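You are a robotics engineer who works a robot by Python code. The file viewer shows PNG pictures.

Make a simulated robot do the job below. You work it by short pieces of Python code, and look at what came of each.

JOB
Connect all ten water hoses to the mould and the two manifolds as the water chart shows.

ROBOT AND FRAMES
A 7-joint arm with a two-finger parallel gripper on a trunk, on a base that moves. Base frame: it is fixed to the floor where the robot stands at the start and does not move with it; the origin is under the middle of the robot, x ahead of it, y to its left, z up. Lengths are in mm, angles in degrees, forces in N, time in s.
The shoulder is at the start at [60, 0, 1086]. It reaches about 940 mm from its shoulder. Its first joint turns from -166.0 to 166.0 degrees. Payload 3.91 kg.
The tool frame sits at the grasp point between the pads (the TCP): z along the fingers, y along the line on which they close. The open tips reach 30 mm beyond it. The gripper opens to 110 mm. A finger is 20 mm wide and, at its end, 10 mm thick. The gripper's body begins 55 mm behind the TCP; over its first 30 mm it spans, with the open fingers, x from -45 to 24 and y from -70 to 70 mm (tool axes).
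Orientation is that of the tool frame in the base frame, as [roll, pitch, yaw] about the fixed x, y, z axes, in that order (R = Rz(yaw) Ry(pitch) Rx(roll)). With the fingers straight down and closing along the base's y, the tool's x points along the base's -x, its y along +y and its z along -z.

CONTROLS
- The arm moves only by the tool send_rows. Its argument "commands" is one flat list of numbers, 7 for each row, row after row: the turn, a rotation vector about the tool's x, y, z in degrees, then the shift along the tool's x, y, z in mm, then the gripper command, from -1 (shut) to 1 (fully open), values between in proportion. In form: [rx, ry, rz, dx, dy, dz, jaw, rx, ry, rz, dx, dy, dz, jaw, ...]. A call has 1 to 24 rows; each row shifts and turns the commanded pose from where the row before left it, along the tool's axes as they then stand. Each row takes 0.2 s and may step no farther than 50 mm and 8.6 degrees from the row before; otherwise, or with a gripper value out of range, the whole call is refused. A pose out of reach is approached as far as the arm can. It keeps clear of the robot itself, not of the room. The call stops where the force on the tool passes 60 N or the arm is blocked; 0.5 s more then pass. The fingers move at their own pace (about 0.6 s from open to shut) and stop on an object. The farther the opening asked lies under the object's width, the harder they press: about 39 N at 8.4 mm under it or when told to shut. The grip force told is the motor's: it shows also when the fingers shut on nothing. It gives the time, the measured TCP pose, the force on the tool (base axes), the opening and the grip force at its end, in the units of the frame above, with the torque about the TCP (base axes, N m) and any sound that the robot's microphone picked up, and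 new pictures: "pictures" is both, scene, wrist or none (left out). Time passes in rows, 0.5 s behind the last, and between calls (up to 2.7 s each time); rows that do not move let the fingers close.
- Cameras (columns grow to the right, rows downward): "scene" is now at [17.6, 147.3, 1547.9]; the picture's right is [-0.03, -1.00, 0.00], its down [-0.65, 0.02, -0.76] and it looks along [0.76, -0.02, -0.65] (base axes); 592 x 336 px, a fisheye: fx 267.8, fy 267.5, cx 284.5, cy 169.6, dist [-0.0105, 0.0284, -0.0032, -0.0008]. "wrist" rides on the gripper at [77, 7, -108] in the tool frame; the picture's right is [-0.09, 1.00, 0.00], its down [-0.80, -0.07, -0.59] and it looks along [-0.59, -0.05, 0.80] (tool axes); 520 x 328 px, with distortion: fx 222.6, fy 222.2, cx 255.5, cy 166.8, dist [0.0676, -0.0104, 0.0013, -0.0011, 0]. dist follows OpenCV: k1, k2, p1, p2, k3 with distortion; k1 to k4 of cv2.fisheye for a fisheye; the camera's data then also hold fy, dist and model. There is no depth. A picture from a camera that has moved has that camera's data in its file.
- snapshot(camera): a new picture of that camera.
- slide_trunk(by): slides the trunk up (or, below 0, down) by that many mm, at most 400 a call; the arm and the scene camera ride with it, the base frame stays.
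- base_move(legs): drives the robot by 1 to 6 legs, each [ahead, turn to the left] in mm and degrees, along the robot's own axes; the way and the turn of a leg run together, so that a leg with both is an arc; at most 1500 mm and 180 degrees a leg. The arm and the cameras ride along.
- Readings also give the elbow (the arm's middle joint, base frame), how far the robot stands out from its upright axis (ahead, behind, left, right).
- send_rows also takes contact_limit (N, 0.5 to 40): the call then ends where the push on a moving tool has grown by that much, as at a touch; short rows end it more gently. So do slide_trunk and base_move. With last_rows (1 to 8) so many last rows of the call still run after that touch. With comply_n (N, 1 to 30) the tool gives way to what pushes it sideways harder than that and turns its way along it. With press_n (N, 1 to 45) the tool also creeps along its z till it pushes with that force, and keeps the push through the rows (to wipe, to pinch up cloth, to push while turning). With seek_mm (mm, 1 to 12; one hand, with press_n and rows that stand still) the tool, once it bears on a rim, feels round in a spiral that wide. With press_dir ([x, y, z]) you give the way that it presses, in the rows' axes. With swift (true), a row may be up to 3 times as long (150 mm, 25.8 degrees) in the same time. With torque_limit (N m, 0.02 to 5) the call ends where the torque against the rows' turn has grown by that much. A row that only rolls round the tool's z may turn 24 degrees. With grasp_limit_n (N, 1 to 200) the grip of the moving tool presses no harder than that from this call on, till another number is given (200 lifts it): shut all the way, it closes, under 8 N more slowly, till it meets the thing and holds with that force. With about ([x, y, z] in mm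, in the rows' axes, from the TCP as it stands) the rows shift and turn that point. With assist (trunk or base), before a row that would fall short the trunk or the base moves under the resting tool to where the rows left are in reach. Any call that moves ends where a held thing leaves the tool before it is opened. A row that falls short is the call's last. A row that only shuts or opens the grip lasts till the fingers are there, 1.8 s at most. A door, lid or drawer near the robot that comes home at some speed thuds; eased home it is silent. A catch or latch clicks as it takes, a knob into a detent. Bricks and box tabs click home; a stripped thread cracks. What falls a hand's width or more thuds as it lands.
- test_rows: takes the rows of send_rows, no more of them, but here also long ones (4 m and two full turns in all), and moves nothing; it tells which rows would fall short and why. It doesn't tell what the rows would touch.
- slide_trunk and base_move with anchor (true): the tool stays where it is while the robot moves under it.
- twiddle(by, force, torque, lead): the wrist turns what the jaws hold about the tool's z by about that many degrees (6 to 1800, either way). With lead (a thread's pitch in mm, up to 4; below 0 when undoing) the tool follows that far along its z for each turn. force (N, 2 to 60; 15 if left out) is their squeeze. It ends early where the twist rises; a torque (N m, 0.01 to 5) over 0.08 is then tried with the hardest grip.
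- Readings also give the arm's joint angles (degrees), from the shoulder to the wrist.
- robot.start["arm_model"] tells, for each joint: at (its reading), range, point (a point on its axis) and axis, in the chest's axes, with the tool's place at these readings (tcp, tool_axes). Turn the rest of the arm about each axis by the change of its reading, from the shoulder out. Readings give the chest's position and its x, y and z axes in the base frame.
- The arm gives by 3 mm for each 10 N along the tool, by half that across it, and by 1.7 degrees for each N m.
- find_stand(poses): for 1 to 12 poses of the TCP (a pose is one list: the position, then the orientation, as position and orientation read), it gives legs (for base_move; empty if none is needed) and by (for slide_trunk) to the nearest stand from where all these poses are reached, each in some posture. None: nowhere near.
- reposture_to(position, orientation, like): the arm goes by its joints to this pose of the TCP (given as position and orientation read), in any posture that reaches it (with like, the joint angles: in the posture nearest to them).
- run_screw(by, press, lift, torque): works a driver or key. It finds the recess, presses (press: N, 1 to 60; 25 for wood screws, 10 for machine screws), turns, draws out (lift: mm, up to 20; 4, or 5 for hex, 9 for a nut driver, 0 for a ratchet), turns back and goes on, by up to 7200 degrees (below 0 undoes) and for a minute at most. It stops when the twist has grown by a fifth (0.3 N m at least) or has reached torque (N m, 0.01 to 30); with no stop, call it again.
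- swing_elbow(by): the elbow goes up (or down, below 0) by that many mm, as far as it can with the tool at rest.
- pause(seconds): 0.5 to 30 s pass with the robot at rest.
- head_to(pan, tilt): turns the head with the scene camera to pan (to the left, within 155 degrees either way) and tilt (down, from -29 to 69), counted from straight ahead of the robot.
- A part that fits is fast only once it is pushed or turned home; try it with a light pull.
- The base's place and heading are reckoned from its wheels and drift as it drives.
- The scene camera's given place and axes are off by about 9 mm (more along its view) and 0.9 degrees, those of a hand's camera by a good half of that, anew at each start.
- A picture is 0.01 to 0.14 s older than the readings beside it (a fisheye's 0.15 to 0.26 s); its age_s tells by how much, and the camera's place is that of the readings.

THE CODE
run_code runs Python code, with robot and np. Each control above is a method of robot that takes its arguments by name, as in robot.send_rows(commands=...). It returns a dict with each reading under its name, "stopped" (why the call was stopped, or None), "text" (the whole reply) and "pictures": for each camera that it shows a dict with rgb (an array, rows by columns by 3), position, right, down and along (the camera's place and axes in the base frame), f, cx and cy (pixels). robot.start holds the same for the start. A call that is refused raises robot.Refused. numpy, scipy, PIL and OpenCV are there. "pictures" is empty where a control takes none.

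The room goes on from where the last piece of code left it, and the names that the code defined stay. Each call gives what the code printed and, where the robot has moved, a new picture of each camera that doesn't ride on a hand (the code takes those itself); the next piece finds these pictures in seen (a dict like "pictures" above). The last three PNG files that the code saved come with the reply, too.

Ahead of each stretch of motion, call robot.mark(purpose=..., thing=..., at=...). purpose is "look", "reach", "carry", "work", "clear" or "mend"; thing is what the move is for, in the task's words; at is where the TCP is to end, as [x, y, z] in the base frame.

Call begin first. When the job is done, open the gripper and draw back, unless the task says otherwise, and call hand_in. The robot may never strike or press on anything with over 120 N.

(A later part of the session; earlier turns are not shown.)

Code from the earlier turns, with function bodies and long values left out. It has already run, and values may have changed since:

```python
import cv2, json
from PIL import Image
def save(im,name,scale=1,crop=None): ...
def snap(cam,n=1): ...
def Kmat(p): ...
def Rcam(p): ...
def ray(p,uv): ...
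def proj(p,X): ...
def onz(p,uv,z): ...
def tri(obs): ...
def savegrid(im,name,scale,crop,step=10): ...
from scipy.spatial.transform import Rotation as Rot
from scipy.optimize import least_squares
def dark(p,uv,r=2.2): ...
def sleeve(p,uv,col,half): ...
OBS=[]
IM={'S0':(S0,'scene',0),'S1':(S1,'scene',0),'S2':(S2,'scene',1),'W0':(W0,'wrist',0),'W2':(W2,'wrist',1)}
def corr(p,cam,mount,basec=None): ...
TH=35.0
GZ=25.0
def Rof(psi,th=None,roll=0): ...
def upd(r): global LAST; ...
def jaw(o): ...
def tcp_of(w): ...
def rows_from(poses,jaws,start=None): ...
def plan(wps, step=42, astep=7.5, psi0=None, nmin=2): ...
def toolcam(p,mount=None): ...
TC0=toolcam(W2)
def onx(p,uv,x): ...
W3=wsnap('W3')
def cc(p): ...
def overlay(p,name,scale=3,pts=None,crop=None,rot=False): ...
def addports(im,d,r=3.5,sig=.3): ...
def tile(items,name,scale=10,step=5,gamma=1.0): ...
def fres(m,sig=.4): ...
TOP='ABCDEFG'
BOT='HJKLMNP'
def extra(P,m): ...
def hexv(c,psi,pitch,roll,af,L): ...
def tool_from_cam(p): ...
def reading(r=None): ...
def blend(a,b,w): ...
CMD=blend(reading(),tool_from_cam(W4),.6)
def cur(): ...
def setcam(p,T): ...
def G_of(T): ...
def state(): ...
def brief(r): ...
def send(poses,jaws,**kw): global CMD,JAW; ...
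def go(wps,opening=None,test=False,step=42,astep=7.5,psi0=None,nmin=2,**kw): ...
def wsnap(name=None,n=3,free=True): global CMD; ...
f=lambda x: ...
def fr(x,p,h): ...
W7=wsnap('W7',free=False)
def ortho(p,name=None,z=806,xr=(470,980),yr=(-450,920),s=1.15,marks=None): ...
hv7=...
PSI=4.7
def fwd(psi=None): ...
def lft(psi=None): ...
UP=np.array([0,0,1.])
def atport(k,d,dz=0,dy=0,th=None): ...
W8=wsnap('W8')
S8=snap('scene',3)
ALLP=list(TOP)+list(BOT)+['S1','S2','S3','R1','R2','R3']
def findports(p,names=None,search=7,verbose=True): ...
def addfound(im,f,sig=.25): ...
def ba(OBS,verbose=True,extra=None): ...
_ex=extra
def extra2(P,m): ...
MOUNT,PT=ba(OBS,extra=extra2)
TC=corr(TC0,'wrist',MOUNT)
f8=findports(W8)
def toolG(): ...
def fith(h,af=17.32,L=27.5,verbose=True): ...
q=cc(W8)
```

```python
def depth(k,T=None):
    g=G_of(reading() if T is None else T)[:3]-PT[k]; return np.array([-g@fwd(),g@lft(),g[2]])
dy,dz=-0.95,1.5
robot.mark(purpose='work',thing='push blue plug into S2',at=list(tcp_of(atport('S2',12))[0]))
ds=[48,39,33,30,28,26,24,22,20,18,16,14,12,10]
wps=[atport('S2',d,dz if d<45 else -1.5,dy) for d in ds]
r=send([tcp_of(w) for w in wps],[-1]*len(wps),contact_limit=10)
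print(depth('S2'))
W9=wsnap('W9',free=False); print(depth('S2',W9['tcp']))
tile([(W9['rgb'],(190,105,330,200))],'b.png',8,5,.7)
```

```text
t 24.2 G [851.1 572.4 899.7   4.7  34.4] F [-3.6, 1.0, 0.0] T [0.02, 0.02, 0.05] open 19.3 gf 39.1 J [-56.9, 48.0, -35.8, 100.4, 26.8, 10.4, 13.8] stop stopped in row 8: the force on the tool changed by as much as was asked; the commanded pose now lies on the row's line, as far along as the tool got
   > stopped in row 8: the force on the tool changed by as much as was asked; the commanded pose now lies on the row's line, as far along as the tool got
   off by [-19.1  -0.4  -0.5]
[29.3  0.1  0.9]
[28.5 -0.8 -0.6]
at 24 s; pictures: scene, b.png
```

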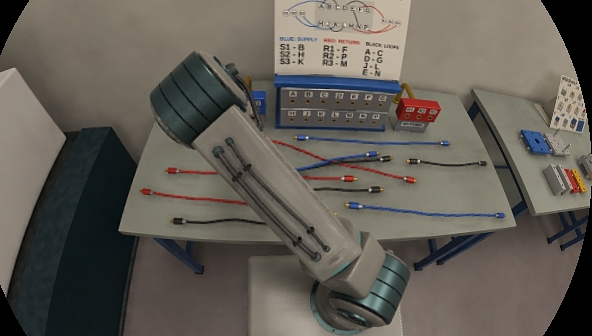

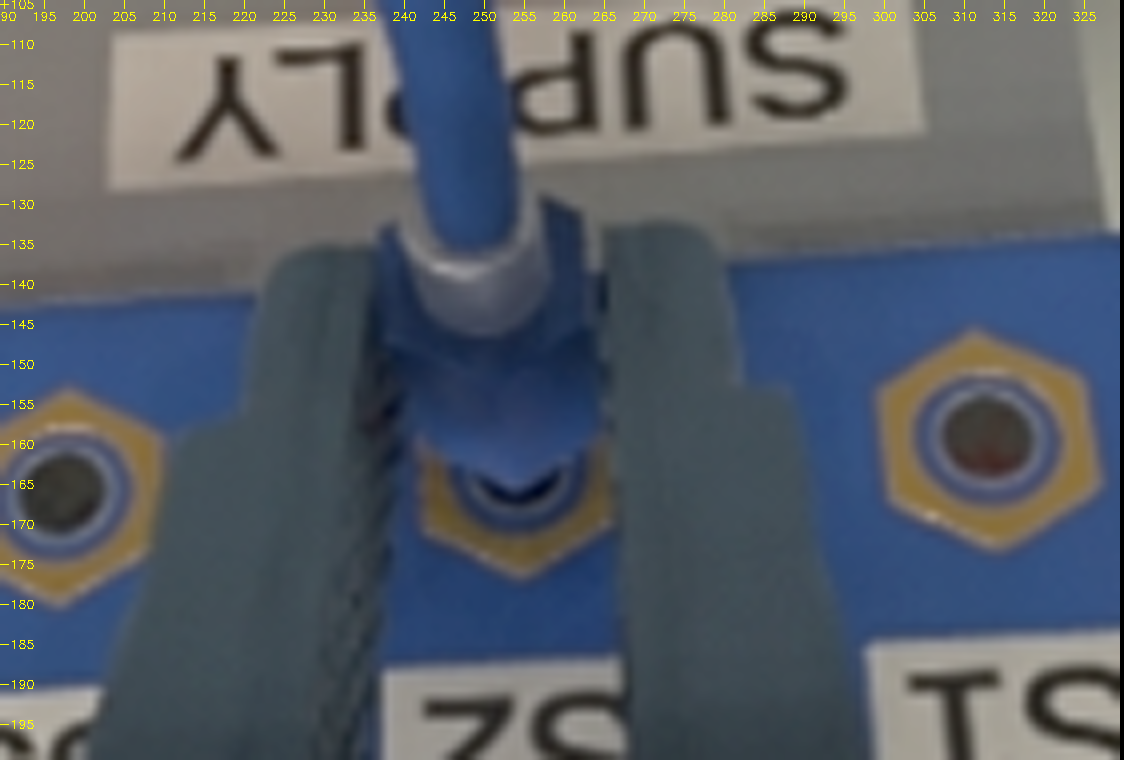

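```python
def portframe(p,names):
    # pose shift of the ports seen in p: returns offsets
    return findports(p,names)
f9=findports(W9)
q=toolG()
for x in (26,28,30,32): print(x,proj(q,[x,0.3,-0.9]),proj(q,[x,50.3,-0.9]),proj(q,[x,-49.7,-0.9]))
for uv in [(312.6,159.2),(197,166.4)]: print(onx(q,uv,28.5))
print(G_of(W9['tcp']))
```

```text
H [ 71.3 129.1] hex off(l,u) [0.8 1.3] hole [0.3 0.9] sc 1.00 area 421
J [ 16.2 132.3] hex off(l,u) [1.4 1.5] hole [1. 1.] sc 1.00 area 414
S1 [312.9 159.4] hex off(l,u) [-1.8  0.5] hole [-1.7  0.3] sc 0.83 area 367
S3 [197.4 166.4] hex off(l,u) [-0.8  0.2] hole [-0.9  0.1] sc 0.97 area 368
26 [254.8 159.6] [314.6 155.4] [196.4 163.7]
28 [254.9 160.4] [314.2 156.3] [197.2 164.4]
30 [255.1 161.2] [313.8 157.1] [197.9 165.2]
32 [255.3 162. ] [313.4 157.9] [198.7 165.9]
[28.5 48.8  1.4]
[ 28.5 -50.    0.7]
[852.  571.6 898.2   4.6  34.5]
at 24 s; pictures: none, as the robot has not moved
```

```python
def pdir(): return [float(x) for x in CMD[1].T@fwd()]
r=send([CMD]*4,[-1]*4,press_n=25,seek_mm=4,press_dir=pdir())
print(depth('S2'))
W10=wsnap('W10',free=False); print(depth('S2',W10['tcp']))
tile([(W10['rgb'],(180,105,340,200))],'b.png',8,5,.7)
```

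```text
t 30.5 G [865.5 573.3 902.7   4.3  32.5] F [-6.1, 0.3, 2.2] T [-0.02, -0.06, 0.04] open 19.3 gf 39.1 J [-54.3, 48.7, -34.8, 96.5, 26.3, 14.4, 13.5] stop stopped in row 4: it sank and bears again, or is held from two sides; the commanded pose is now the measured one
   > mean force: [-8.15, -0.42, 0.45]
   > the tool went since the first touch: [14.7, 1.4, 3.9]
   > heard: snap
   > stopped in row 4: it sank and bears again, or is held from two sides; the commanded pose is now the measured one
   off by [15.1  0.9  3.5]
[14.9 -0.2  3.9]
[15.3 -0.4  4.4]
at 31 s; pictures: scene, b.png
```

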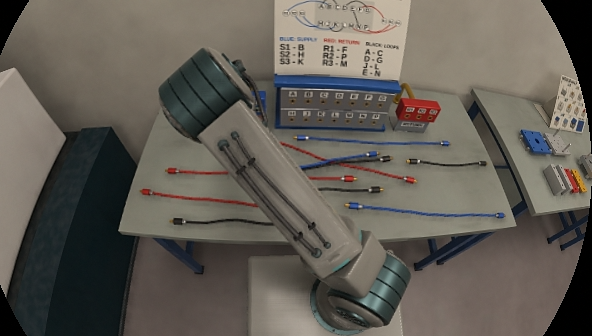

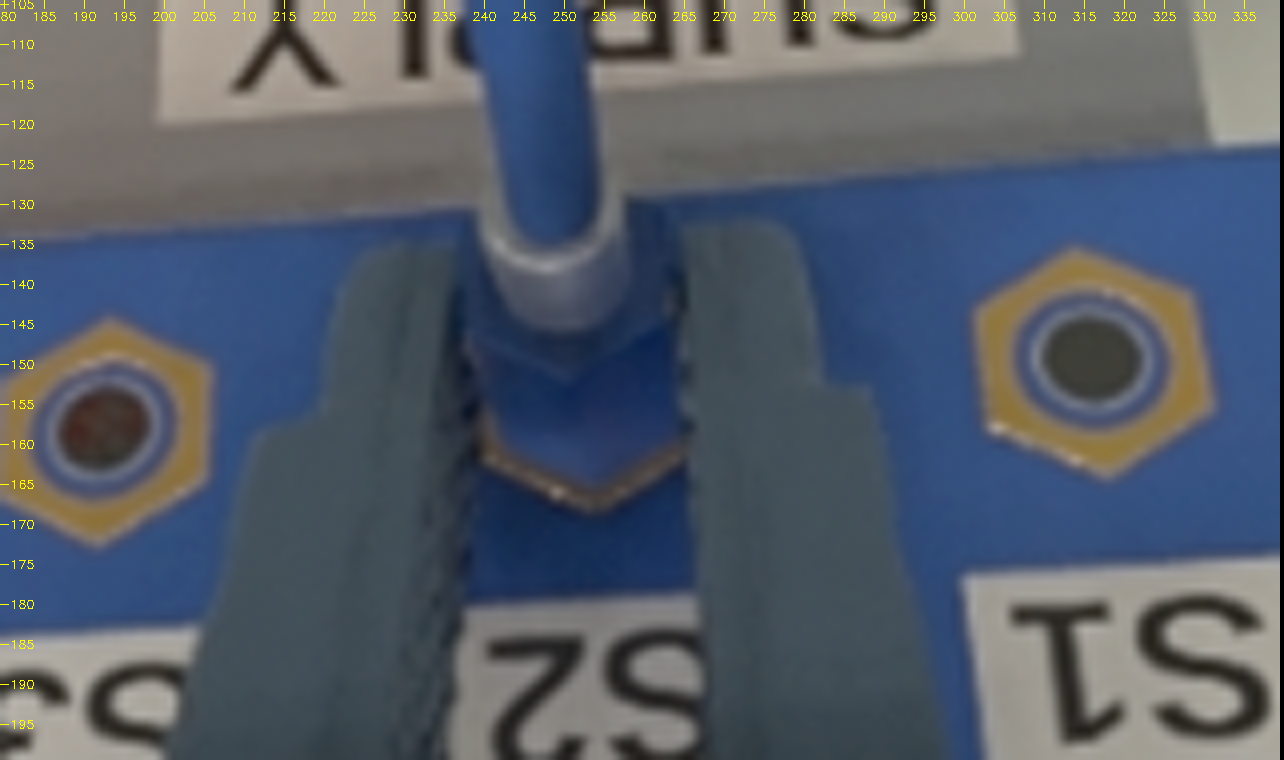

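```python
def shift(v,T=None):
    T=CMD if T is None else T; return (T[0]+np.array(v,float),T[1])
q=toolG()
for uv in [(315.8,149.5),(192.5,158)]: print(onx(q,uv,14))
robot.mark(purpose='work',thing='light pull on the plug in S2',at=list(CMD[0]-3*fwd()))
r=send([shift(-fwd()*d) for d in (1.5,3,4.2,4.2,4.2)],[-1]*5)
print(depth('S2'))
```

```text
[14.  49.1 -1.3]
[ 14.  -49.   -1.5]
t 31.8 G [865.4 573.4 902.4   4.3  33. ] F [4.9, 2.0, 1.2] T [0.03, -0.21, 0.03] open 19.3 gf 38.7 J [-54.7, 48.6, -35.1, 97.0, 26.3, 13.6, 13.8] stop None
   > mean force: [5.69, 0.53, 1.37]
   off by [ 3.9  0.4 -0.4]
[15.  -0.1  3.6]
at 32 s; pictures: scene
```

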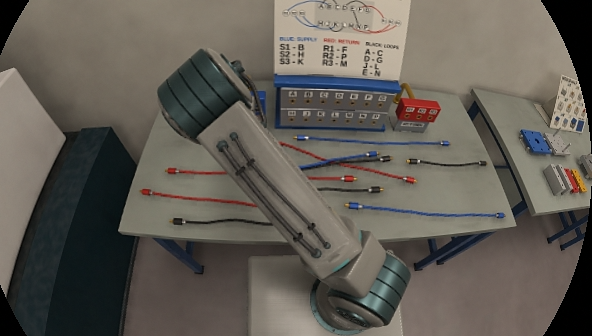

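```python
S=snap('scene',5)
def orthoz(p,name,c,half=(70,110),s=6,z=810,step=20):
    q=cc(p); ys=np.arange(c[1]+half[1],c[1]-half[1],-1/s); xs=np.arange(c[0]+half[0],c[0]-half[0],-1/s)
    Y,X=np.meshgrid(ys,xs); uv=proj(q,np.c_[X.ravel(),Y.ravel(),np.full(X.size,z)]).astype(np.float32)
    im=cv2.remap(p['rgb'],uv[:,0].reshape(X.shape),uv[:,1].reshape(X.shape),cv2.INTER_CUBIC).copy()
    px=lambda x,y:(int((ys[0]-y)*s),int((xs[0]-x)*s))
    Ys=range(int(ys[-1]//step+1)*step,int(ys[0])+1,step); Xs=range(int(xs[-1]//step+1)*step,int(xs[0])+1,step)
    for y in Ys:
        cv2.putText(im,str(y),(px(0,y)[0]-12,14),0,.45,(255,255,0),1)
        for x in Xs: cv2.drawMarker(im,px(x,y),(255,255,0),cv2.MARKER_CROSS,5,1)
    for x in Xs: cv2.putText(im,str(x),(2,px(x,0)[1]+4),0,.45,(255,255,0),1)
    if name: Image.fromarray(im).save(name)
    return im
orthoz(S,'a.png',(800,140),s=5); ortho(S,'b.png')
```

```text
at 32 s; pictures: a.png, b.png
```

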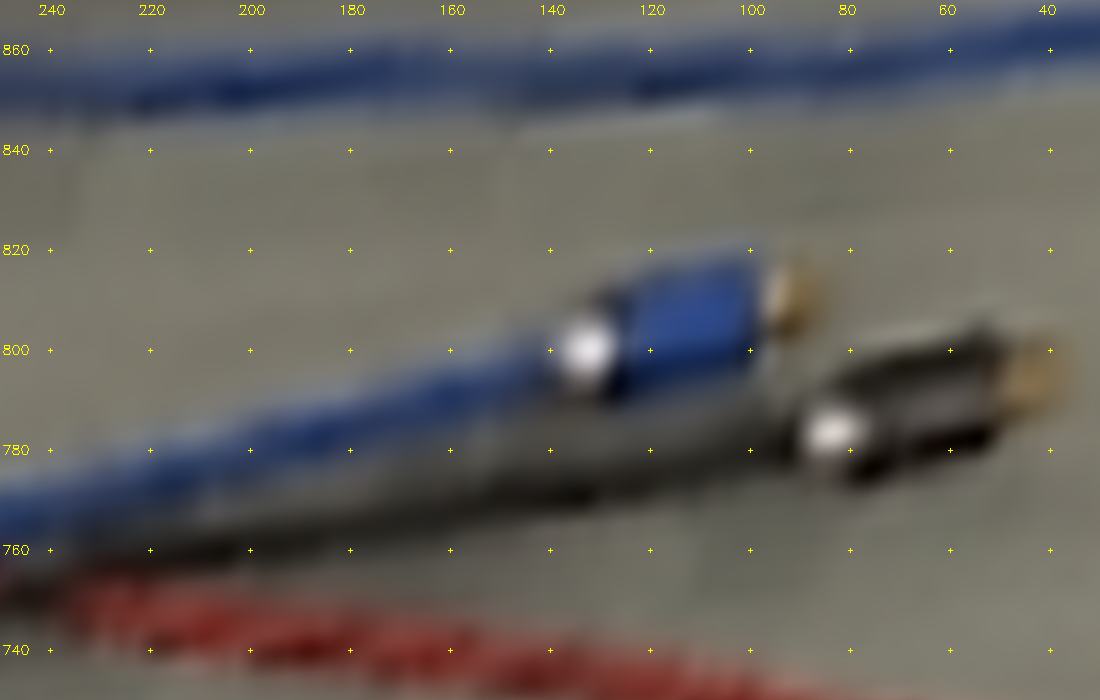

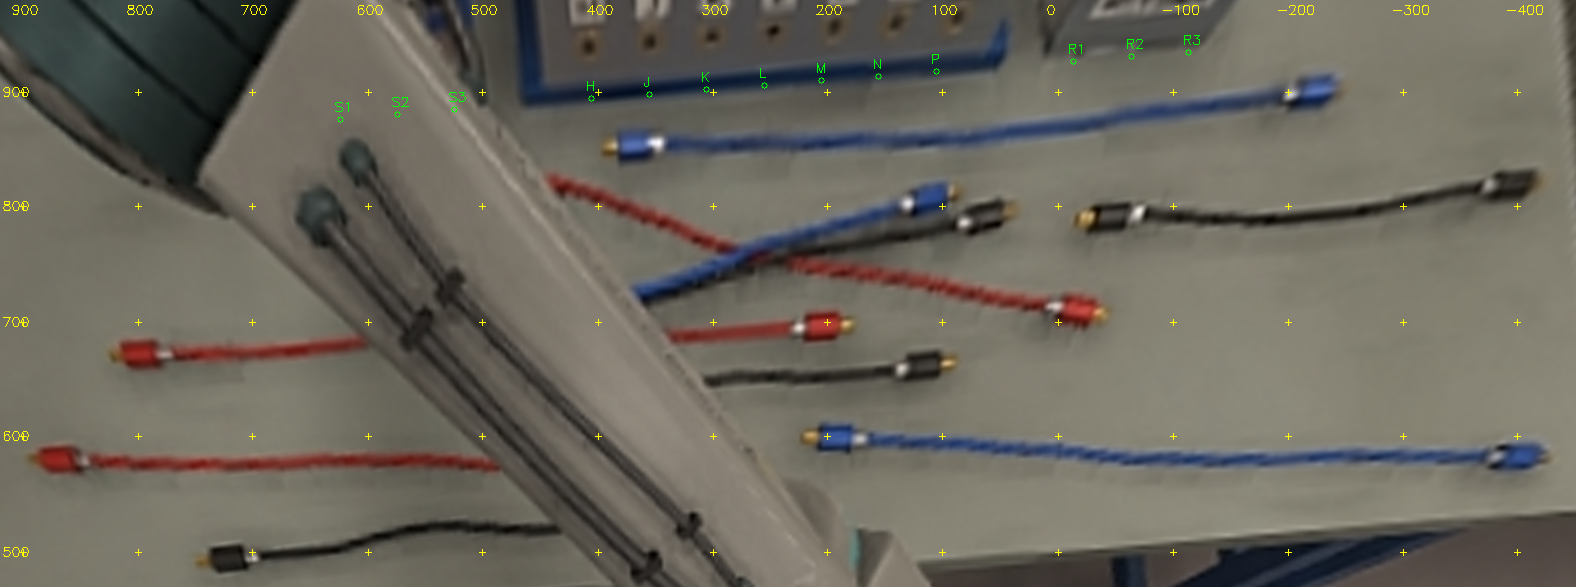

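```python
def release(o=31):
    # open, with the pull taken off; then the commanded pose equals the real one again
    global CMD
    T=shift(fwd()*1.2); r=send([T],[jaw(o)]); CMD=blend(CMD,reading(),.4); return r
def away(d=45):
    s=state(); return list(s[:3]-d*CMD[1][:,2])+list(s[3:])
def pre(c,psi,h=50,b=14,th=None): return [c[0]-b*np.cos(np.radians(psi)),c[1]-b*np.sin(np.radians(psi)),810+h,psi,TH if th is None else th]
robot.mark(purpose='clear',thing='blue hose at S2',at=list(CMD[0]-45*CMD[1][:,2]))
release()
robot.mark(purpose='reach',thing='blue hose, second plug',at=list(tcp_of([805,112,811,-76,35])[0]))
r=go([away(50),[795,470,975,-15,35],[790,220,925,-66,35],pre((805.5,112),-76)],opening=30)
W=wsnap('W11'); overlay(W,'a.png',3)
```

```text
t 32.7 G [863.1 572.5 900.8   4.3  32.5] F [0.6, -0.9, -0.2] T [-0.02, 0.02, 0.02] open 31.0 gf 0.1 J [-54.4, 48.5, -34.8, 97.0, 26.2, 14.0, 13.6] stop None
t 36.5 G [803.6 126.3 859.6 -75.7  35. ] F [0.1, -0.4, 0.1] T [0.0, 0.03, -0.02] open 30.3 gf 0.1 J [-39.0, 62.6, -59.5, 112.4, 39.6, 24.2, 48.0] stop None
at 36 s; pictures: scene, a.png
```

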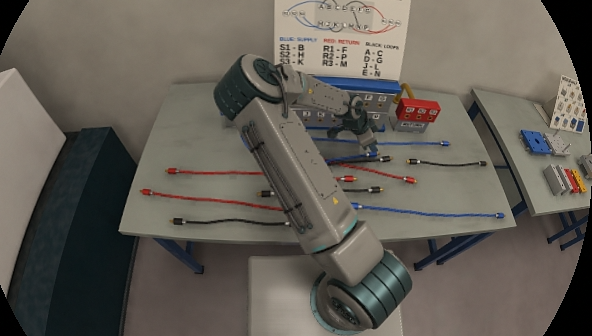

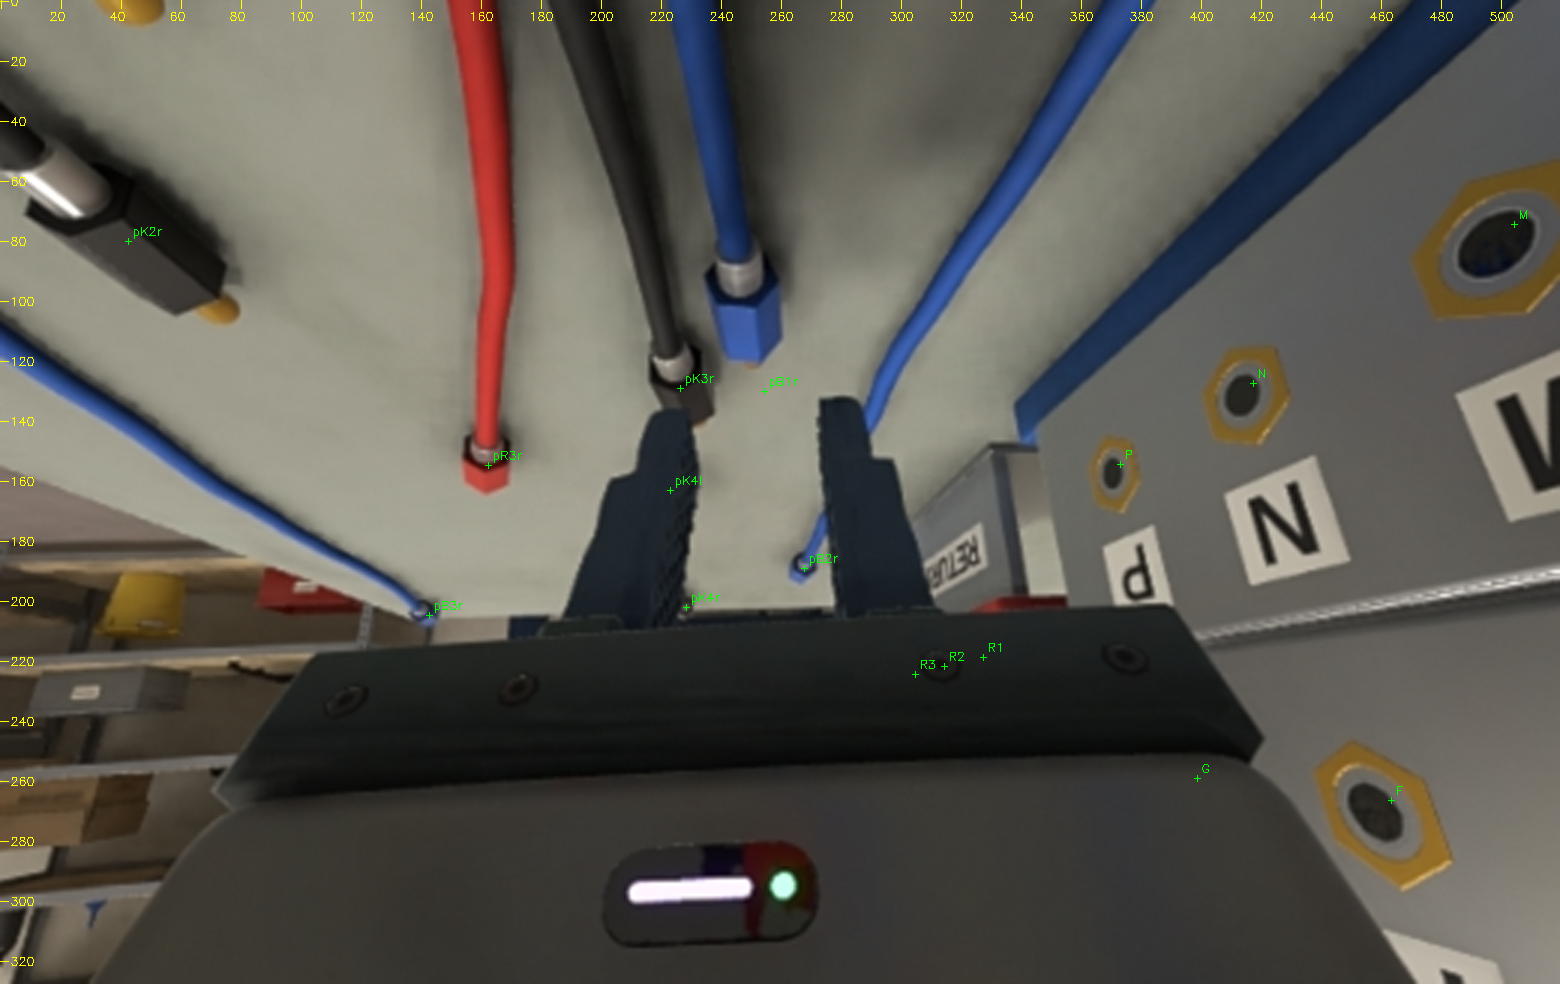

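```python
from scipy.optimize import minimize
from scipy.ndimage import map_coordinates, gaussian_filter
SL=27.6
def plugpts(x):
    R=Rot.from_euler('ZYX',[x[3],-x[4],x[5]],degrees=True).as_matrix()
    def ring(xx,r,n): a=np.arange(n)*2*np.pi/n; return np.c_[np.full(n,xx),r*np.sin(a),r*np.cos(a)]
    L=np.vstack([ring(-SL/2,10,6),ring(SL/2,10,6),ring(-SL/2-12,5.8,16),ring(-SL/2,5.8,16),ring(-SL/2-40,4.2,8),ring(-SL/2-12,4.2,8),ring(SL/2,4.2,12),ring(SL/2+12,4.2,12),[[SL/2+14,0,0]]])
    return x[:3]+L@R.T,R
def hull(P): return cv2.convexHull(P.astype(np.float32)).reshape(-1,2)
def inside(H,P,m=0):
    E=np.roll(H,-1,0)-H; N=np.c_[E[:,1],-E[:,0]]; N/=np.linalg.norm(N,axis=1)[:,None]+1e-9
    if ((H.mean(0)-H[0])@N[0])>0: N=-N
    return (np.einsum('pej,ej->pe',P[:,None]-H[None],N)).max(1)<m
def samp(a,b,n):
    t=(np.arange(n)+.5)/n; d=b-a; nn=np.array([d[1],-d[0]])/(np.linalg.norm(d)+1e-9)
    return a+t[:,None]*d,np.tile(nn,(n,1)),np.full(n,np.linalg.norm(d)/n)
def plugedges(q,x):
    X,R=plugpts(np.array(x,float)); U=proj(q,X); Hs=hull(U[:12]); Hf=hull(U[12:44]); Hh=hull(U[44:60])
    c=R.T@(q['position']-x[:3]); a=(np.arange(6)+.5)*np.pi/3; vis=(c[1]*np.sin(a)+c[2]*np.cos(a))>8.66
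    E=[]
    for i in range(len(Hs)): E.append(samp(Hs[i],Hs[(i+1)%len(Hs)],8)+(1.,))
    if c[0]<-SL/2:
        for i in range(6):
            if vis[i]: E.append(samp(U[i],U[(i+1)%6],6)+(.6,))
    P=np.vstack([e[0] for e in E]);N=np.vstack([e[1] for e in E]);w=np.concatenate([e[2]*e[3] for e in E])
    w=w*~(inside(Hf,P,1)|inside(Hh,P,1))
    E=[samp(Hf[i],Hf[(i+1)%len(Hf)],2) for i in range(len(Hf))]
    P2=np.vstack([e[0] for e in E]);N2=np.vstack([e[1] for e in E]);w2=np.concatenate([e[2] for e in E])*(inside(Hs,P2,-.5)&~inside(Hh,P2,1))
    return np.vstack([P,P2]),np.vstack([N,N2]),np.r_[w,w2],U
def fitplug(p,x0,free=(0,1,3,5),q=None,span=(7,4,6),name='b.png',prior=None,n0=500,seed=0):
    q=cc(p) if q is None else q
    im=np.sqrt(p['rgb'].astype(float)); ims=[[gaussian_filter(im[...,c],s) for c in range(3)] for s in (1.5,.5)]
    def score(x,lv):
        P,N,w,_=plugedges(q,x); d=[1.8,.9][lv]; A=(P+d*N).T[::-1]; B=(P-d*N).T[::-1]
        g=np.sqrt(sum((map_coordinates(c,A,order=1,mode='nearest')-map_coordinates(c,B,order=1,mode='nearest'))**2 for c in ims[lv]))
        s=(w*np.sqrt(g+.1)).sum()/(w.sum()+1e-6)
        if prior is not None: s-=prior(x)
        return s
    rg=np.random.default_rng(seed); x0=np.array(x0,float); C=[]; free=list(free)
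    for i in range(n0):
        x=x0.copy(); a,b=rg.uniform(-1,1,2)*span[:2]; x[:3]+=a*fwd(x0[3])+b*lft(x0[3]); x[3]+=rg.uniform(-1,1)*span[2]; x[5]=rg.uniform(0,60)
        if 2 in free and len(span)>3: x[2]+=rg.uniform(-1,1)*span[3]
        if 4 in free and len(span)>4: x[4]+=rg.uniform(-1,1)*span[4]
        C.append((score(x,0),x))
    C.sort(key=lambda c:-c[0]); best=[]; sc=np.array([1,1,1,2,2,8.])[free]
    for s,x in C[:7]:
        for lv in (0,1):
            def f(v): y=x.copy(); y[free]=x[free]+v*sc; return -score(y,lv)
            o=minimize(f,np.zeros(len(free)),method='Nelder-Mead',options=dict(initial_simplex=np.vstack([np.zeros(len(free)),np.eye(len(free))*(1 if lv==0 else .5)]),maxfev=130+40*(len(free)-4),xatol=.03,fatol=1e-4))
            x=x.copy(); x[free]+=o.x*sc
        best.append((-o.fun,x))
    best.sort(key=lambda c:-c[0]); s,x=best[0]; x[5]%=60
    print('plug',x,'score %.2f'%s,'next',[(round(b[0],2),(b[1]-x)[[0,1,2,3,4]].round(1).tolist()) for b in best[1:3]])
    if name:
        P,N,w,U=plugedges(q,x); c=U[:12].mean(0).astype(int); x0_,y0_=max(0,c[0]-55),max(0,c[1]-50); S_=7
        a=(255*(p['rgb'][y0_:y0_+95,x0_:x0_+110]/255.)**.7).astype(np.uint8); o=cv2.resize(a,None,fx=S_,fy=S_,interpolation=cv2.INTER_CUBIC).copy()
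        for (u,v),ww in zip(P,w):
            if ww>0: cv2.circle(o,(int((u-x0_+.5)*S_),int((v-y0_+.5)*S_)),1,(0,255,0),-1)
        Image.fromarray(o).save(name)
    return x
import time; t0=time.time()
for k,uv,rr in [('P',(370.8,157.3),5),('N',(413.7,131.3),8),('M',(498.6,80.5),15),('F',(458,270.2),12)]:
    u=dark(W,uv,rr); print(k,u); OBS.append(('W11',k,u,.4 if k in 'PN' else .8))
def extra3(P,m): return extra2(P,m)
MOUNT,PT=ba(OBS,extra=extra2); TC=corr(TC0,'wrist',MOUNT); print(TC['position'])
for k in ['A','G','H','P','S1','S2','S3','R1','R3']: print(k,PT[k])
print(time.time()-t0)
x=fitplug(W,[805.5,112,810,-76,0,0]); print(time.time()-t0)
orthoz(W,'a.png',x[:2],half=(50,70),s=6,z=804,step=10);
```

```text
P (np.float64(370.44591169874695), np.float64(157.39313814478555))
N (np.float64(413.6619626309717), np.float64(131.28932885676178))
M (np.float64(498.37381789357147), np.float64(81.25507210535265))
F (np.float64(457.9628914148098), np.float64(270.2233508756133))
rms 0.45 scene [4.83, 1.89, 1.11, -1.11, 1.2, 0.55] wrist [2.49, -4.39, -10.91, -0.23, -0.03, -0.34] base [5.9 1.9 0.7] fing [ 0.  -0.6  0.7  0.2 -0.3 -0.5 -0.6  1.   0.5 -0.6  0.7  1.1 -1.  -0.2]
S2 [0.07, -0.03, -0.03, 0.02, -0.0, -0.01]
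W2 [0.49, 0.34, -0.25, -0.05, 0.03, -0.05]
S0 [-0.0, 0.06, 0.04, -0.04, 0.02, 0.02]
W0 [0.01, 0.05, 0.02, -0.02, 0.03, -0.02]
W3 [0.22, -0.87, -1.14, 0.1, -0.05, 0.01]
W4 [-1.35, 0.11, -0.97, -0.01, -0.08, 0.01]
W8 [-0.05, -0.18, -0.62, 0.05, -0.0, 0.06]
W11 [0.68, -1.27, -0.48, 0.04, 0.05, -0.05]
[  86.4   10.7 -114.6]
A [893.4 404.6 941.5]
G [916.7 105.4 941.5]
H [893.5 404.6 854.5]
P [916.7 105.4 854.6]
S1 [875.5 623.5 899.4]
S2 [879.9 573.9 899.4]
S3 [884.4 524.3 899.3]
R1 [926.4 -14.3 899.4]
R3 [ 933.9 -113.9  899.4]
2.2113213539123535
plug [804.  111.3 810.  -76.9   0.   40.5] score 2.10 next [(np.float64(2.1), [-0.0, -0.0, 0.0, -0.0, 0.0]), (np.float64(2.1), [-0.0, -0.0, 0.0, 0.0, 0.0])]
8.337318420410156
at 36 s; pictures: b.png, a.png
```

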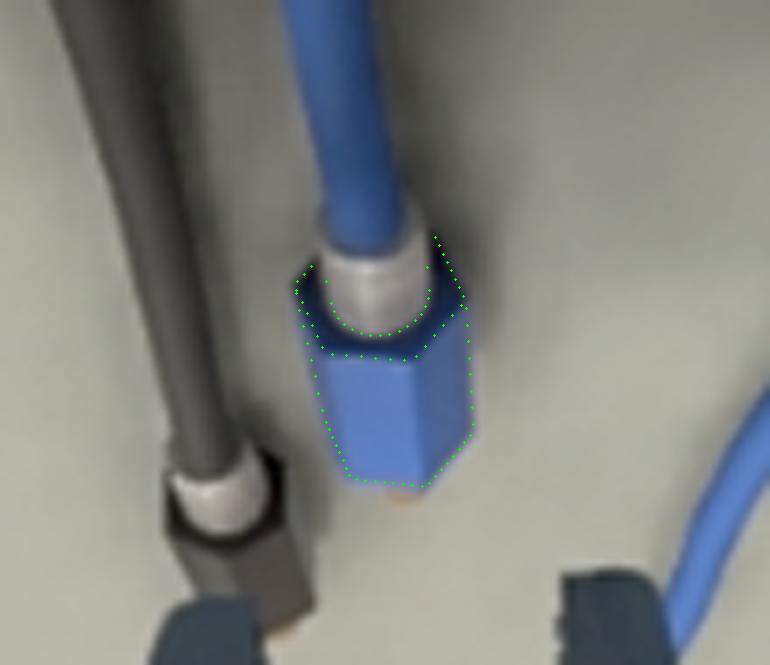

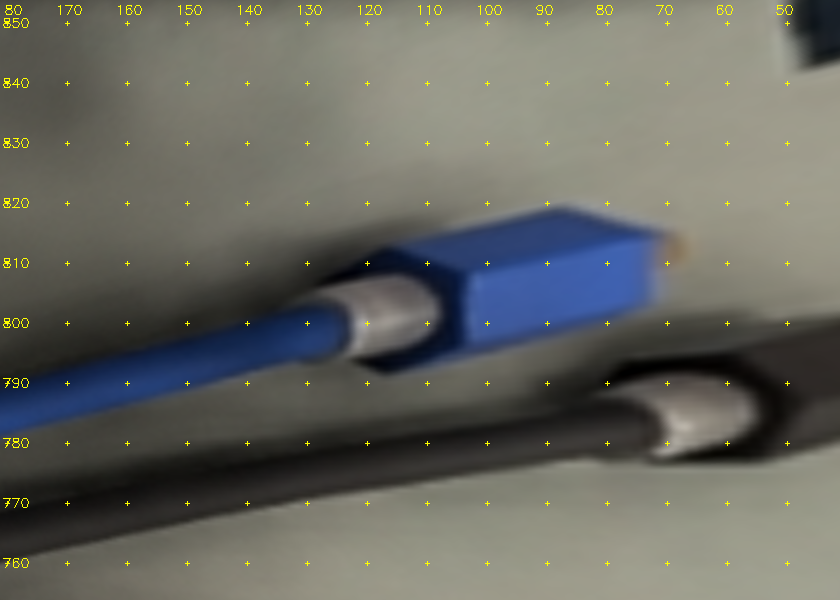

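```python
def grasp(x,o=32,side=0,along=0,z=None,th=None,**kw):
    z=x[2]+1.0 if z is None else z; th=TH if th is None else th
    g=np.r_[x[:2],z]+side*lft(x[3])+along*fwd(x[3]); s=state()
    psi=x[3]+360*round((s[3]-x[3])/360)
    mid=g+np.array([0,0,22])-4*fwd(psi)
    poses=plan([list(mid)+[psi,th],list(g)+[psi,th]],step=22)
    js=[jaw(o)]*len(poses)
    T=tcp_of(list(g-side*lft(x[3]))+[psi,th])
    return send(poses+[poses[-1],T],js+[jaw(o),-1],**kw)
def inhand(p,name='c.png',x0=(0,0,-1,0,0,0)):
    pr=lambda x:.5*.02*((x[1]-.25)**2/.6**2+(x[3])**2/2**2+(x[0]-x0[0])**2/4**2)
    x=fitplug(p,x0,free=(0,1,2,3,4,5),q=toolG(),span=(2,.5,1,2,5),name=name,prior=pr,n0=400)
    a=Rot.from_euler('ZY',[x[3],-x[4]],degrees=True).apply([1,0,0]); tip=x[:3]+a*27.5
    print('   tip in hand',tip); return x,tip
r=grasp(x,o=26.5,side=1.3)
W=wsnap('W12',free=False); xh,tip=inhand(W); 
_=inhand(W7,'b.png')
```

```text
t 37.9 G [805.1 112.3 813.3 -77.   35.4] F [1.9, 1.9, 11.8] T [-0.07, -0.09, 0.04] open 16.9 gf 39.3 J [-34.6, 66.9, -54.7, 110.4, 42.4, 19.9, 48.9] stop None
plug [-2.3 -0.3 -3.5 -1.1 -0.9 19.4] score 1.73 next [(np.float64(1.7), [2.2, 0.2, -0.5, 0.8, 1.1]), (np.float64(1.7), [1.9, 0.3, -0.4, 0.8, 1.3])]
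   tip in hand [25.2 -0.8 -4. ]
plug [-0.2  0.2 -1.1  0.6 -0.5 56.9] score 1.77 next [(np.float64(1.77), [0.0, 0.0, -0.0, 0.1, -0.0]), (np.float64(1.77), [-0.8, -0.0, 0.3, -0.2, 0.1])]
   tip in hand [27.3  0.5 -1.3]
at 38 s; pictures: scene, c.png, b.png
```

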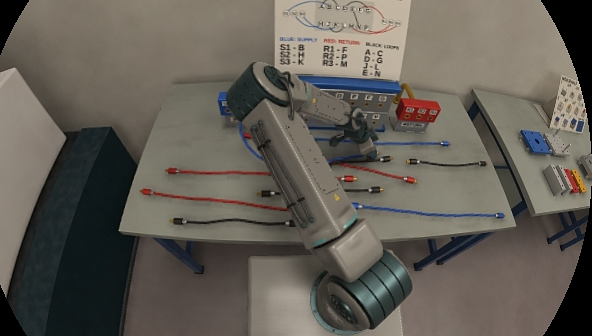

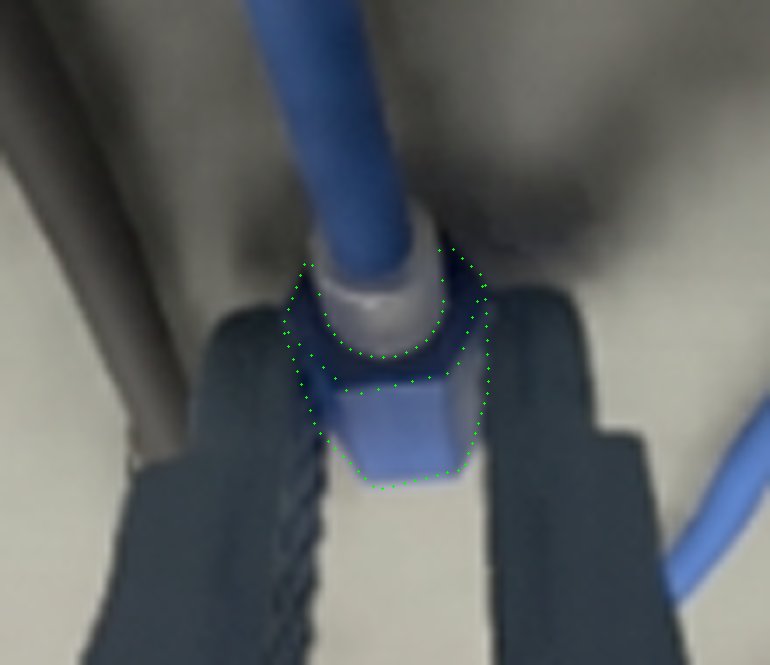

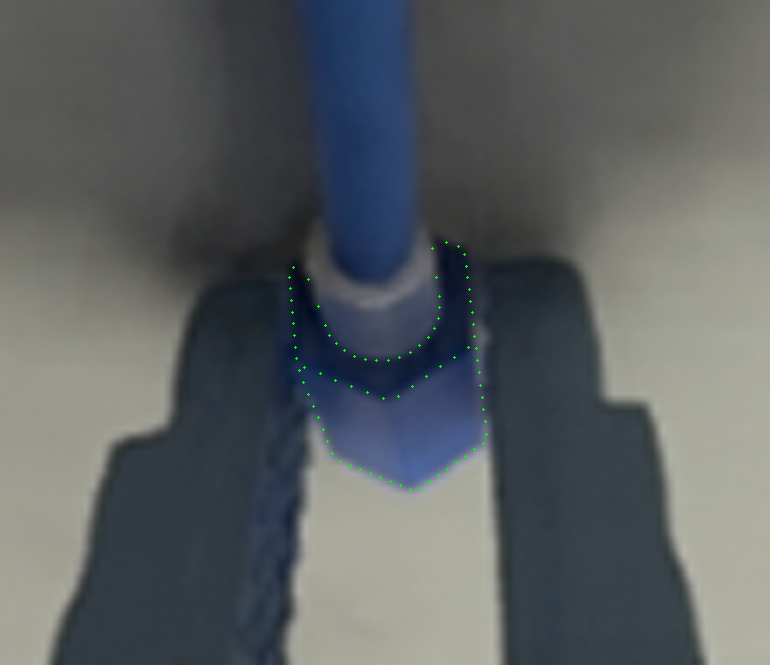

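```python
robot.mark(purpose='carry',thing='blue hose to H',at=list(tcp_of(atport('H',15))[0]))
s=state()
r=go([[s[0]-2,s[1]+8,850,s[3],35],[790,220,900,-50,35],[805,350,890,-10,35],atport('H',55,-3)],step=38)
W=wsnap('W13'); f=findports(W); xh,tip=inhand(W,x0=(-1,0,-3.5,0,0,0))
overlay(W,'a.png',3)
```

```text
t 41.2 G [838.2 398.7 850.5   4.5  35.1] F [0.3, -1.2, 0.1] T [0.0, -0.03, -0.02] open 16.9 gf 38.9 J [-26.6, 41.1, -15.5, 119.9, 3.9, -13.5, 15.4] stop None
E [ 26.6 290.8] hex off(l,u) [3.4 0.5] hole [3.2 0.5] sc 0.96 area 448
K [158.1 181.7] hex off(l,u) [2.7 1.4] hole [2.5 0.9] sc 0.97 area 440
M [ 54.5 188.8] hex off(l,u) [3.5 1.3] hole [3.3 1. ] sc 0.81 area 446
plug [-3.7 -0.1 -5.2 -1.2 -8.5 27.7] score 1.28 next [(np.float64(1.28), [0.9, -0.0, 1.9, 0.3, 8.5]), (np.float64(1.27), [2.3, -0.1, 1.1, 0.2, 7.8])]
   tip in hand [23.5 -0.7 -9.3]
at 41 s; pictures: scene, c.png, a.png
```

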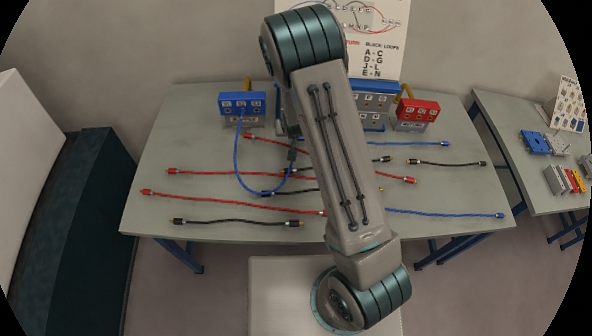

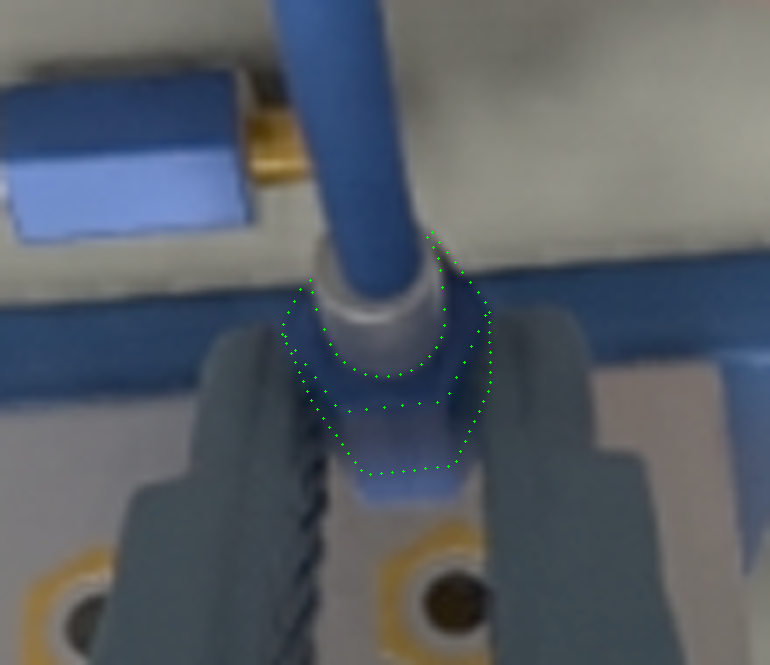

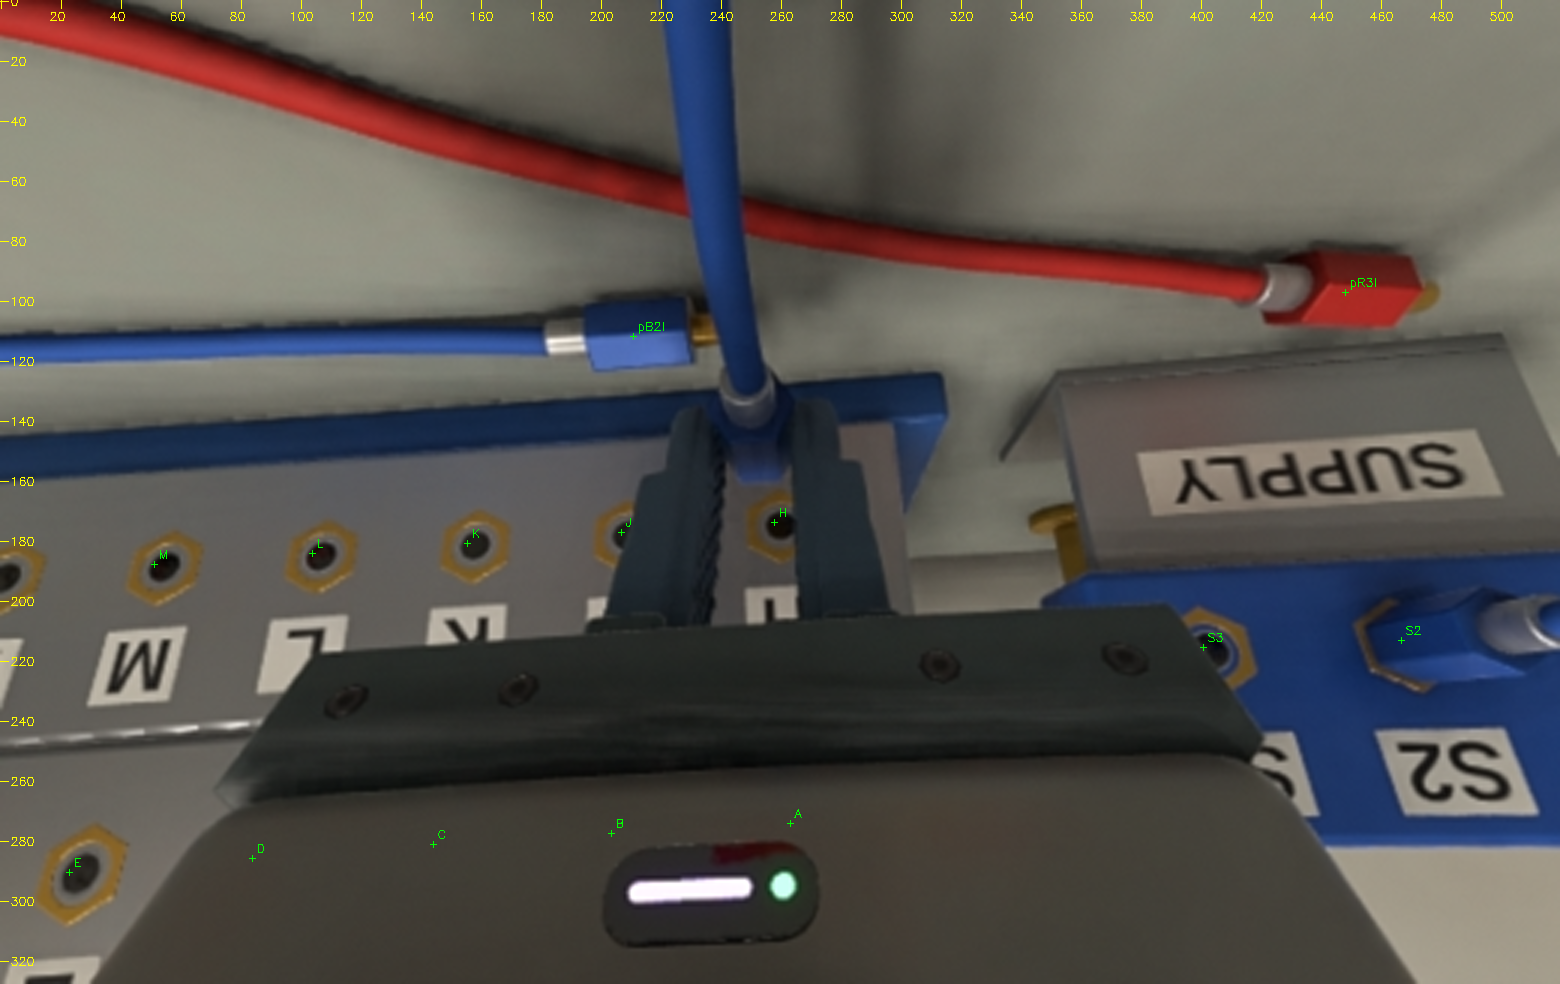

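```python
def inhand(p,name='c.png',x0=(0,0,-1,0,0,0),ps=3,zs=1.5,span=(2,.5,1,1.5,3)):
    def pr(x):
        rr=(x[5]+15)%30-15
        return .01*((x[1]-.1)**2/.5**2+(x[3])**2/1.2**2+(x[0]-x0[0])**2/2.5**2+(x[4]-x0[4])**2/ps**2+(x[2]-x0[2])**2/zs**2+rr**2/5**2)
    x=fitplug(p,x0,free=(0,1,2,3,4,5),q=toolG(),span=span,name=name,prior=pr,n0=400)
    a=Rot.from_euler('ZY',[x[3],-x[4]],degrees=True).apply([1,0,0]); tip=x[:3]+a*27.5
    print('   tip in hand',tip); return x,tip
xh0,tip=inhand(IM['W12'][0],'b.png',x0=(0,0,-3,0,0,0))
xh,tip=inhand(W,x0=xh0)
def holeoff(p,k,guess):
    q=cc(p); s=5.0; g=np.arange(-14,14.01,1/s); A,B=np.meshgrid(g,g); X=PT[k]
    uv=proj(q,X+A.reshape(-1,1)*lft()+B.reshape(-1,1)*UP).astype(np.float32)
    gray=cv2.remap(p['rgb'].astype(np.float32),uv[:,0].reshape(A.shape),uv[:,1].reshape(A.shape),cv2.INTER_CUBIC).mean(2)
    ang=np.linspace(0,2*np.pi,48,endpoint=False)
    def at(cx,cy,r): return map_coordinates(gray,[(cy+r*np.sin(ang)+14)*s,(cx+r*np.cos(ang)+14)*s],order=1,mode='nearest')
    def sc(c): return -np.mean(np.clip(at(*c,5.6)-at(*c,3.8),-5,30))
    C=[(sc((guess[0]+a,guess[1]+b)),(guess[0]+a,guess[1]+b)) for a in np.arange(-3,3.1,.25) for b in np.arange(-3,3.1,.25)]
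    m=min(C)[0]; w=np.array([max(0,(c[0]/m-.93)) if m<0 else 0 for c in C]); 
    return (np.array([c[1] for c in C])*w[:,None]).sum(0)/max(w.sum(),1e-9),-m
def locate(p,k,used=()):
    f=findports(p,[n for n in ALLP if n not in used],verbose=False); q=cc(p)
    obs={n:proj(q,PT[n]+((v[1]+v[2])/2)@np.array([lft(),UP])) for n,v in f.items()}
    def fit(obs):
        def res(t): return np.r_[np.concatenate([(proj(q,PT[n]+t)-uv)/(.3+np.linalg.norm(PT[n]-PT[k])/150) for n,uv in obs.items()]) if obs else [],t/2.]
        return least_squares(res,np.zeros(3)).x
    t=fit(obs); B=np.array([fwd(),lft(),UP])
    X=PT[k]+t; d=X-q['position']; Xp=q['position']+d*((PT[k]-q['position'])@fwd())/(d@fwd()); g=(B@(Xp-PT[k]))[1:]
    h,s=holeoff(p,k,g); print('others',list(obs),'shift f,l,u',B@t,'pred',g,'direct',h,'contrast %.0f'%s)
    if s>10 and np.linalg.norm(h-g)<2.2: obs[k]=proj(q,PT[k]+h@B[1:]); t=fit(obs)
    print('   port offset f,l,u',B@t); return B@t
off=locate(W,'H',used=['S2'])
for n in ('W8',): locate(IM[n][0],'S2')
```

```text
plug [-0.8 -0.  -3.8 -0.4  0.2 59.1] score 1.70 next [(np.float64(1.7), [0.0, -0.0, -0.0, 0.1, -0.1]), (np.float64(1.7), [-0.0, -0.0, -0.0, 0.1, -0.1])]
   tip in hand [26.7 -0.2 -3.6]
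plug [-2.1  0.1 -3.8 -0.3 -1.1 30.2] score 1.28 next [(np.float64(1.28), [-0.4, -0.0, -0.0, -0.2, 0.1]), (np.float64(1.27), [0.6, 0.1, -0.3, 0.4, 0.1])]
   tip in hand [25.4 -0.1 -4.3]
others ['E', 'K', 'M'] shift f,l,u [1.4 1.6 0.6] pred [1.7 1. ] direct [1.6 1. ] contrast 29
   port offset f,l,u [1.5 1.6 0.6]
others ['A', 'B', 'H', 'J', 'S1', 'S2'] shift f,l,u [0.6 0.  0.1] pred [0.1 0.3] direct [0.1 0.2] contrast 30
   port offset f,l,u [ 0.6 -0.   0.1]
at 41 s; pictures: b.png, c.png
```

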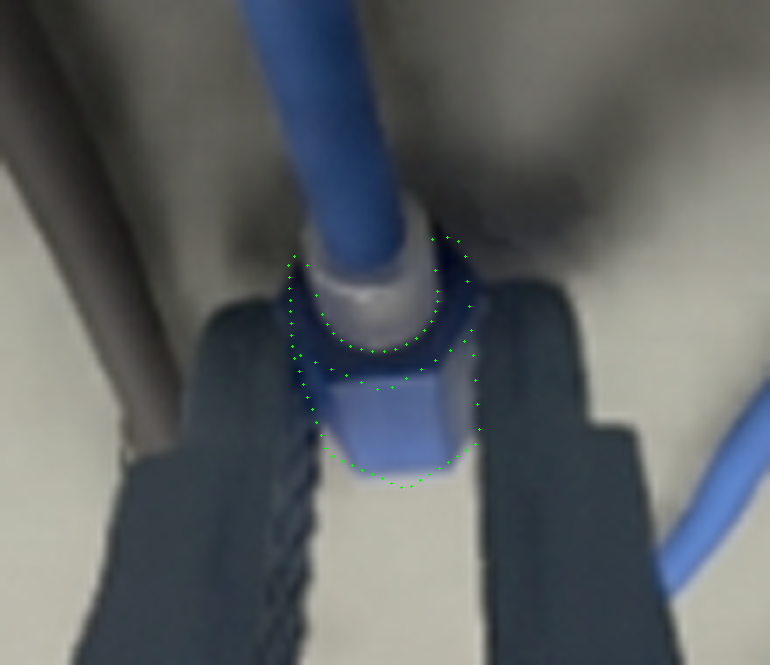

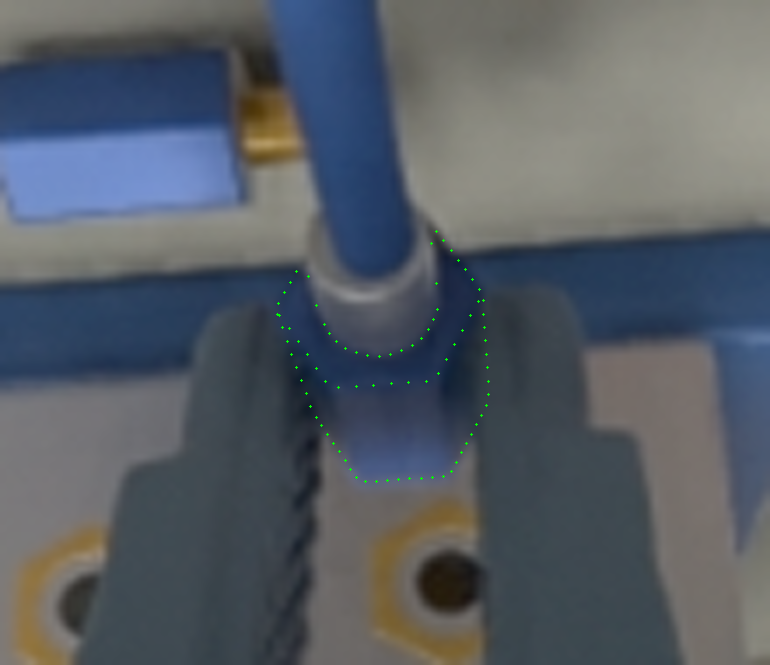

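```python
def insert(k,off,tip,lim=14,bias=.5,pitch=0):
    dy,dz=off[1]-tip[1],off[2]-tip[2]+bias; d0=tip[0]-off[0]   # d0: depth at which the tip meets the face
    dn=depth(k,CMD)
    ds=[d0+x for x in (17,9,4,1.5,-1,-3.5,-6,-8.5,-11,-13.5,-16,-18)]; ds=[d for d in ds if d<dn[0]-3]
    wps=[atport(k,d,dz,dy,TH-pitch) for d in ds]
    r=send([tcp_of(w) for w in wps],[-1]*len(wps),contact_limit=lim)
    d=depth(k); print('aim dy,dz',round(dy,1),round(dz,1),'now',d,'in by',round(d0-d[0],1)); return r
robot.mark(purpose='work',thing='push blue plug into H',at=list(tcp_of(atport('H',12))[0]))
r=insert('H',off,tip)
W=wsnap('W14',free=False); print(depth('H',W['tcp']))
tile([(W['rgb'],(180,105,340,200))],'b.png',7,5,.7)
```

```text
t 44.6 G [877.6 404.1 858.6   4.3  34.7] F [-1.0, -2.9, -0.1] T [0.02, -0.02, -0.03] open 16.9 gf 39.1 J [-24.8, 42.8, -15.0, 112.2, 3.2, -7.2, 14.9] stop stopped in row 12: the force on the tool changed by as much as was asked; the commanded pose now lies on the row's line, as far along as the tool got
   > stopped in row 12: the force on the tool changed by as much as was asked; the commanded pose now lies on the row's line, as far along as the tool got
   off by [-9.8 -1.5 -1.2]
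aim dy,dz 1.7 5.4 now [15.8  0.8  4.1] in by 8.0
[15.9 -0.1  5. ]
at 45 s; pictures: scene, b.png
```

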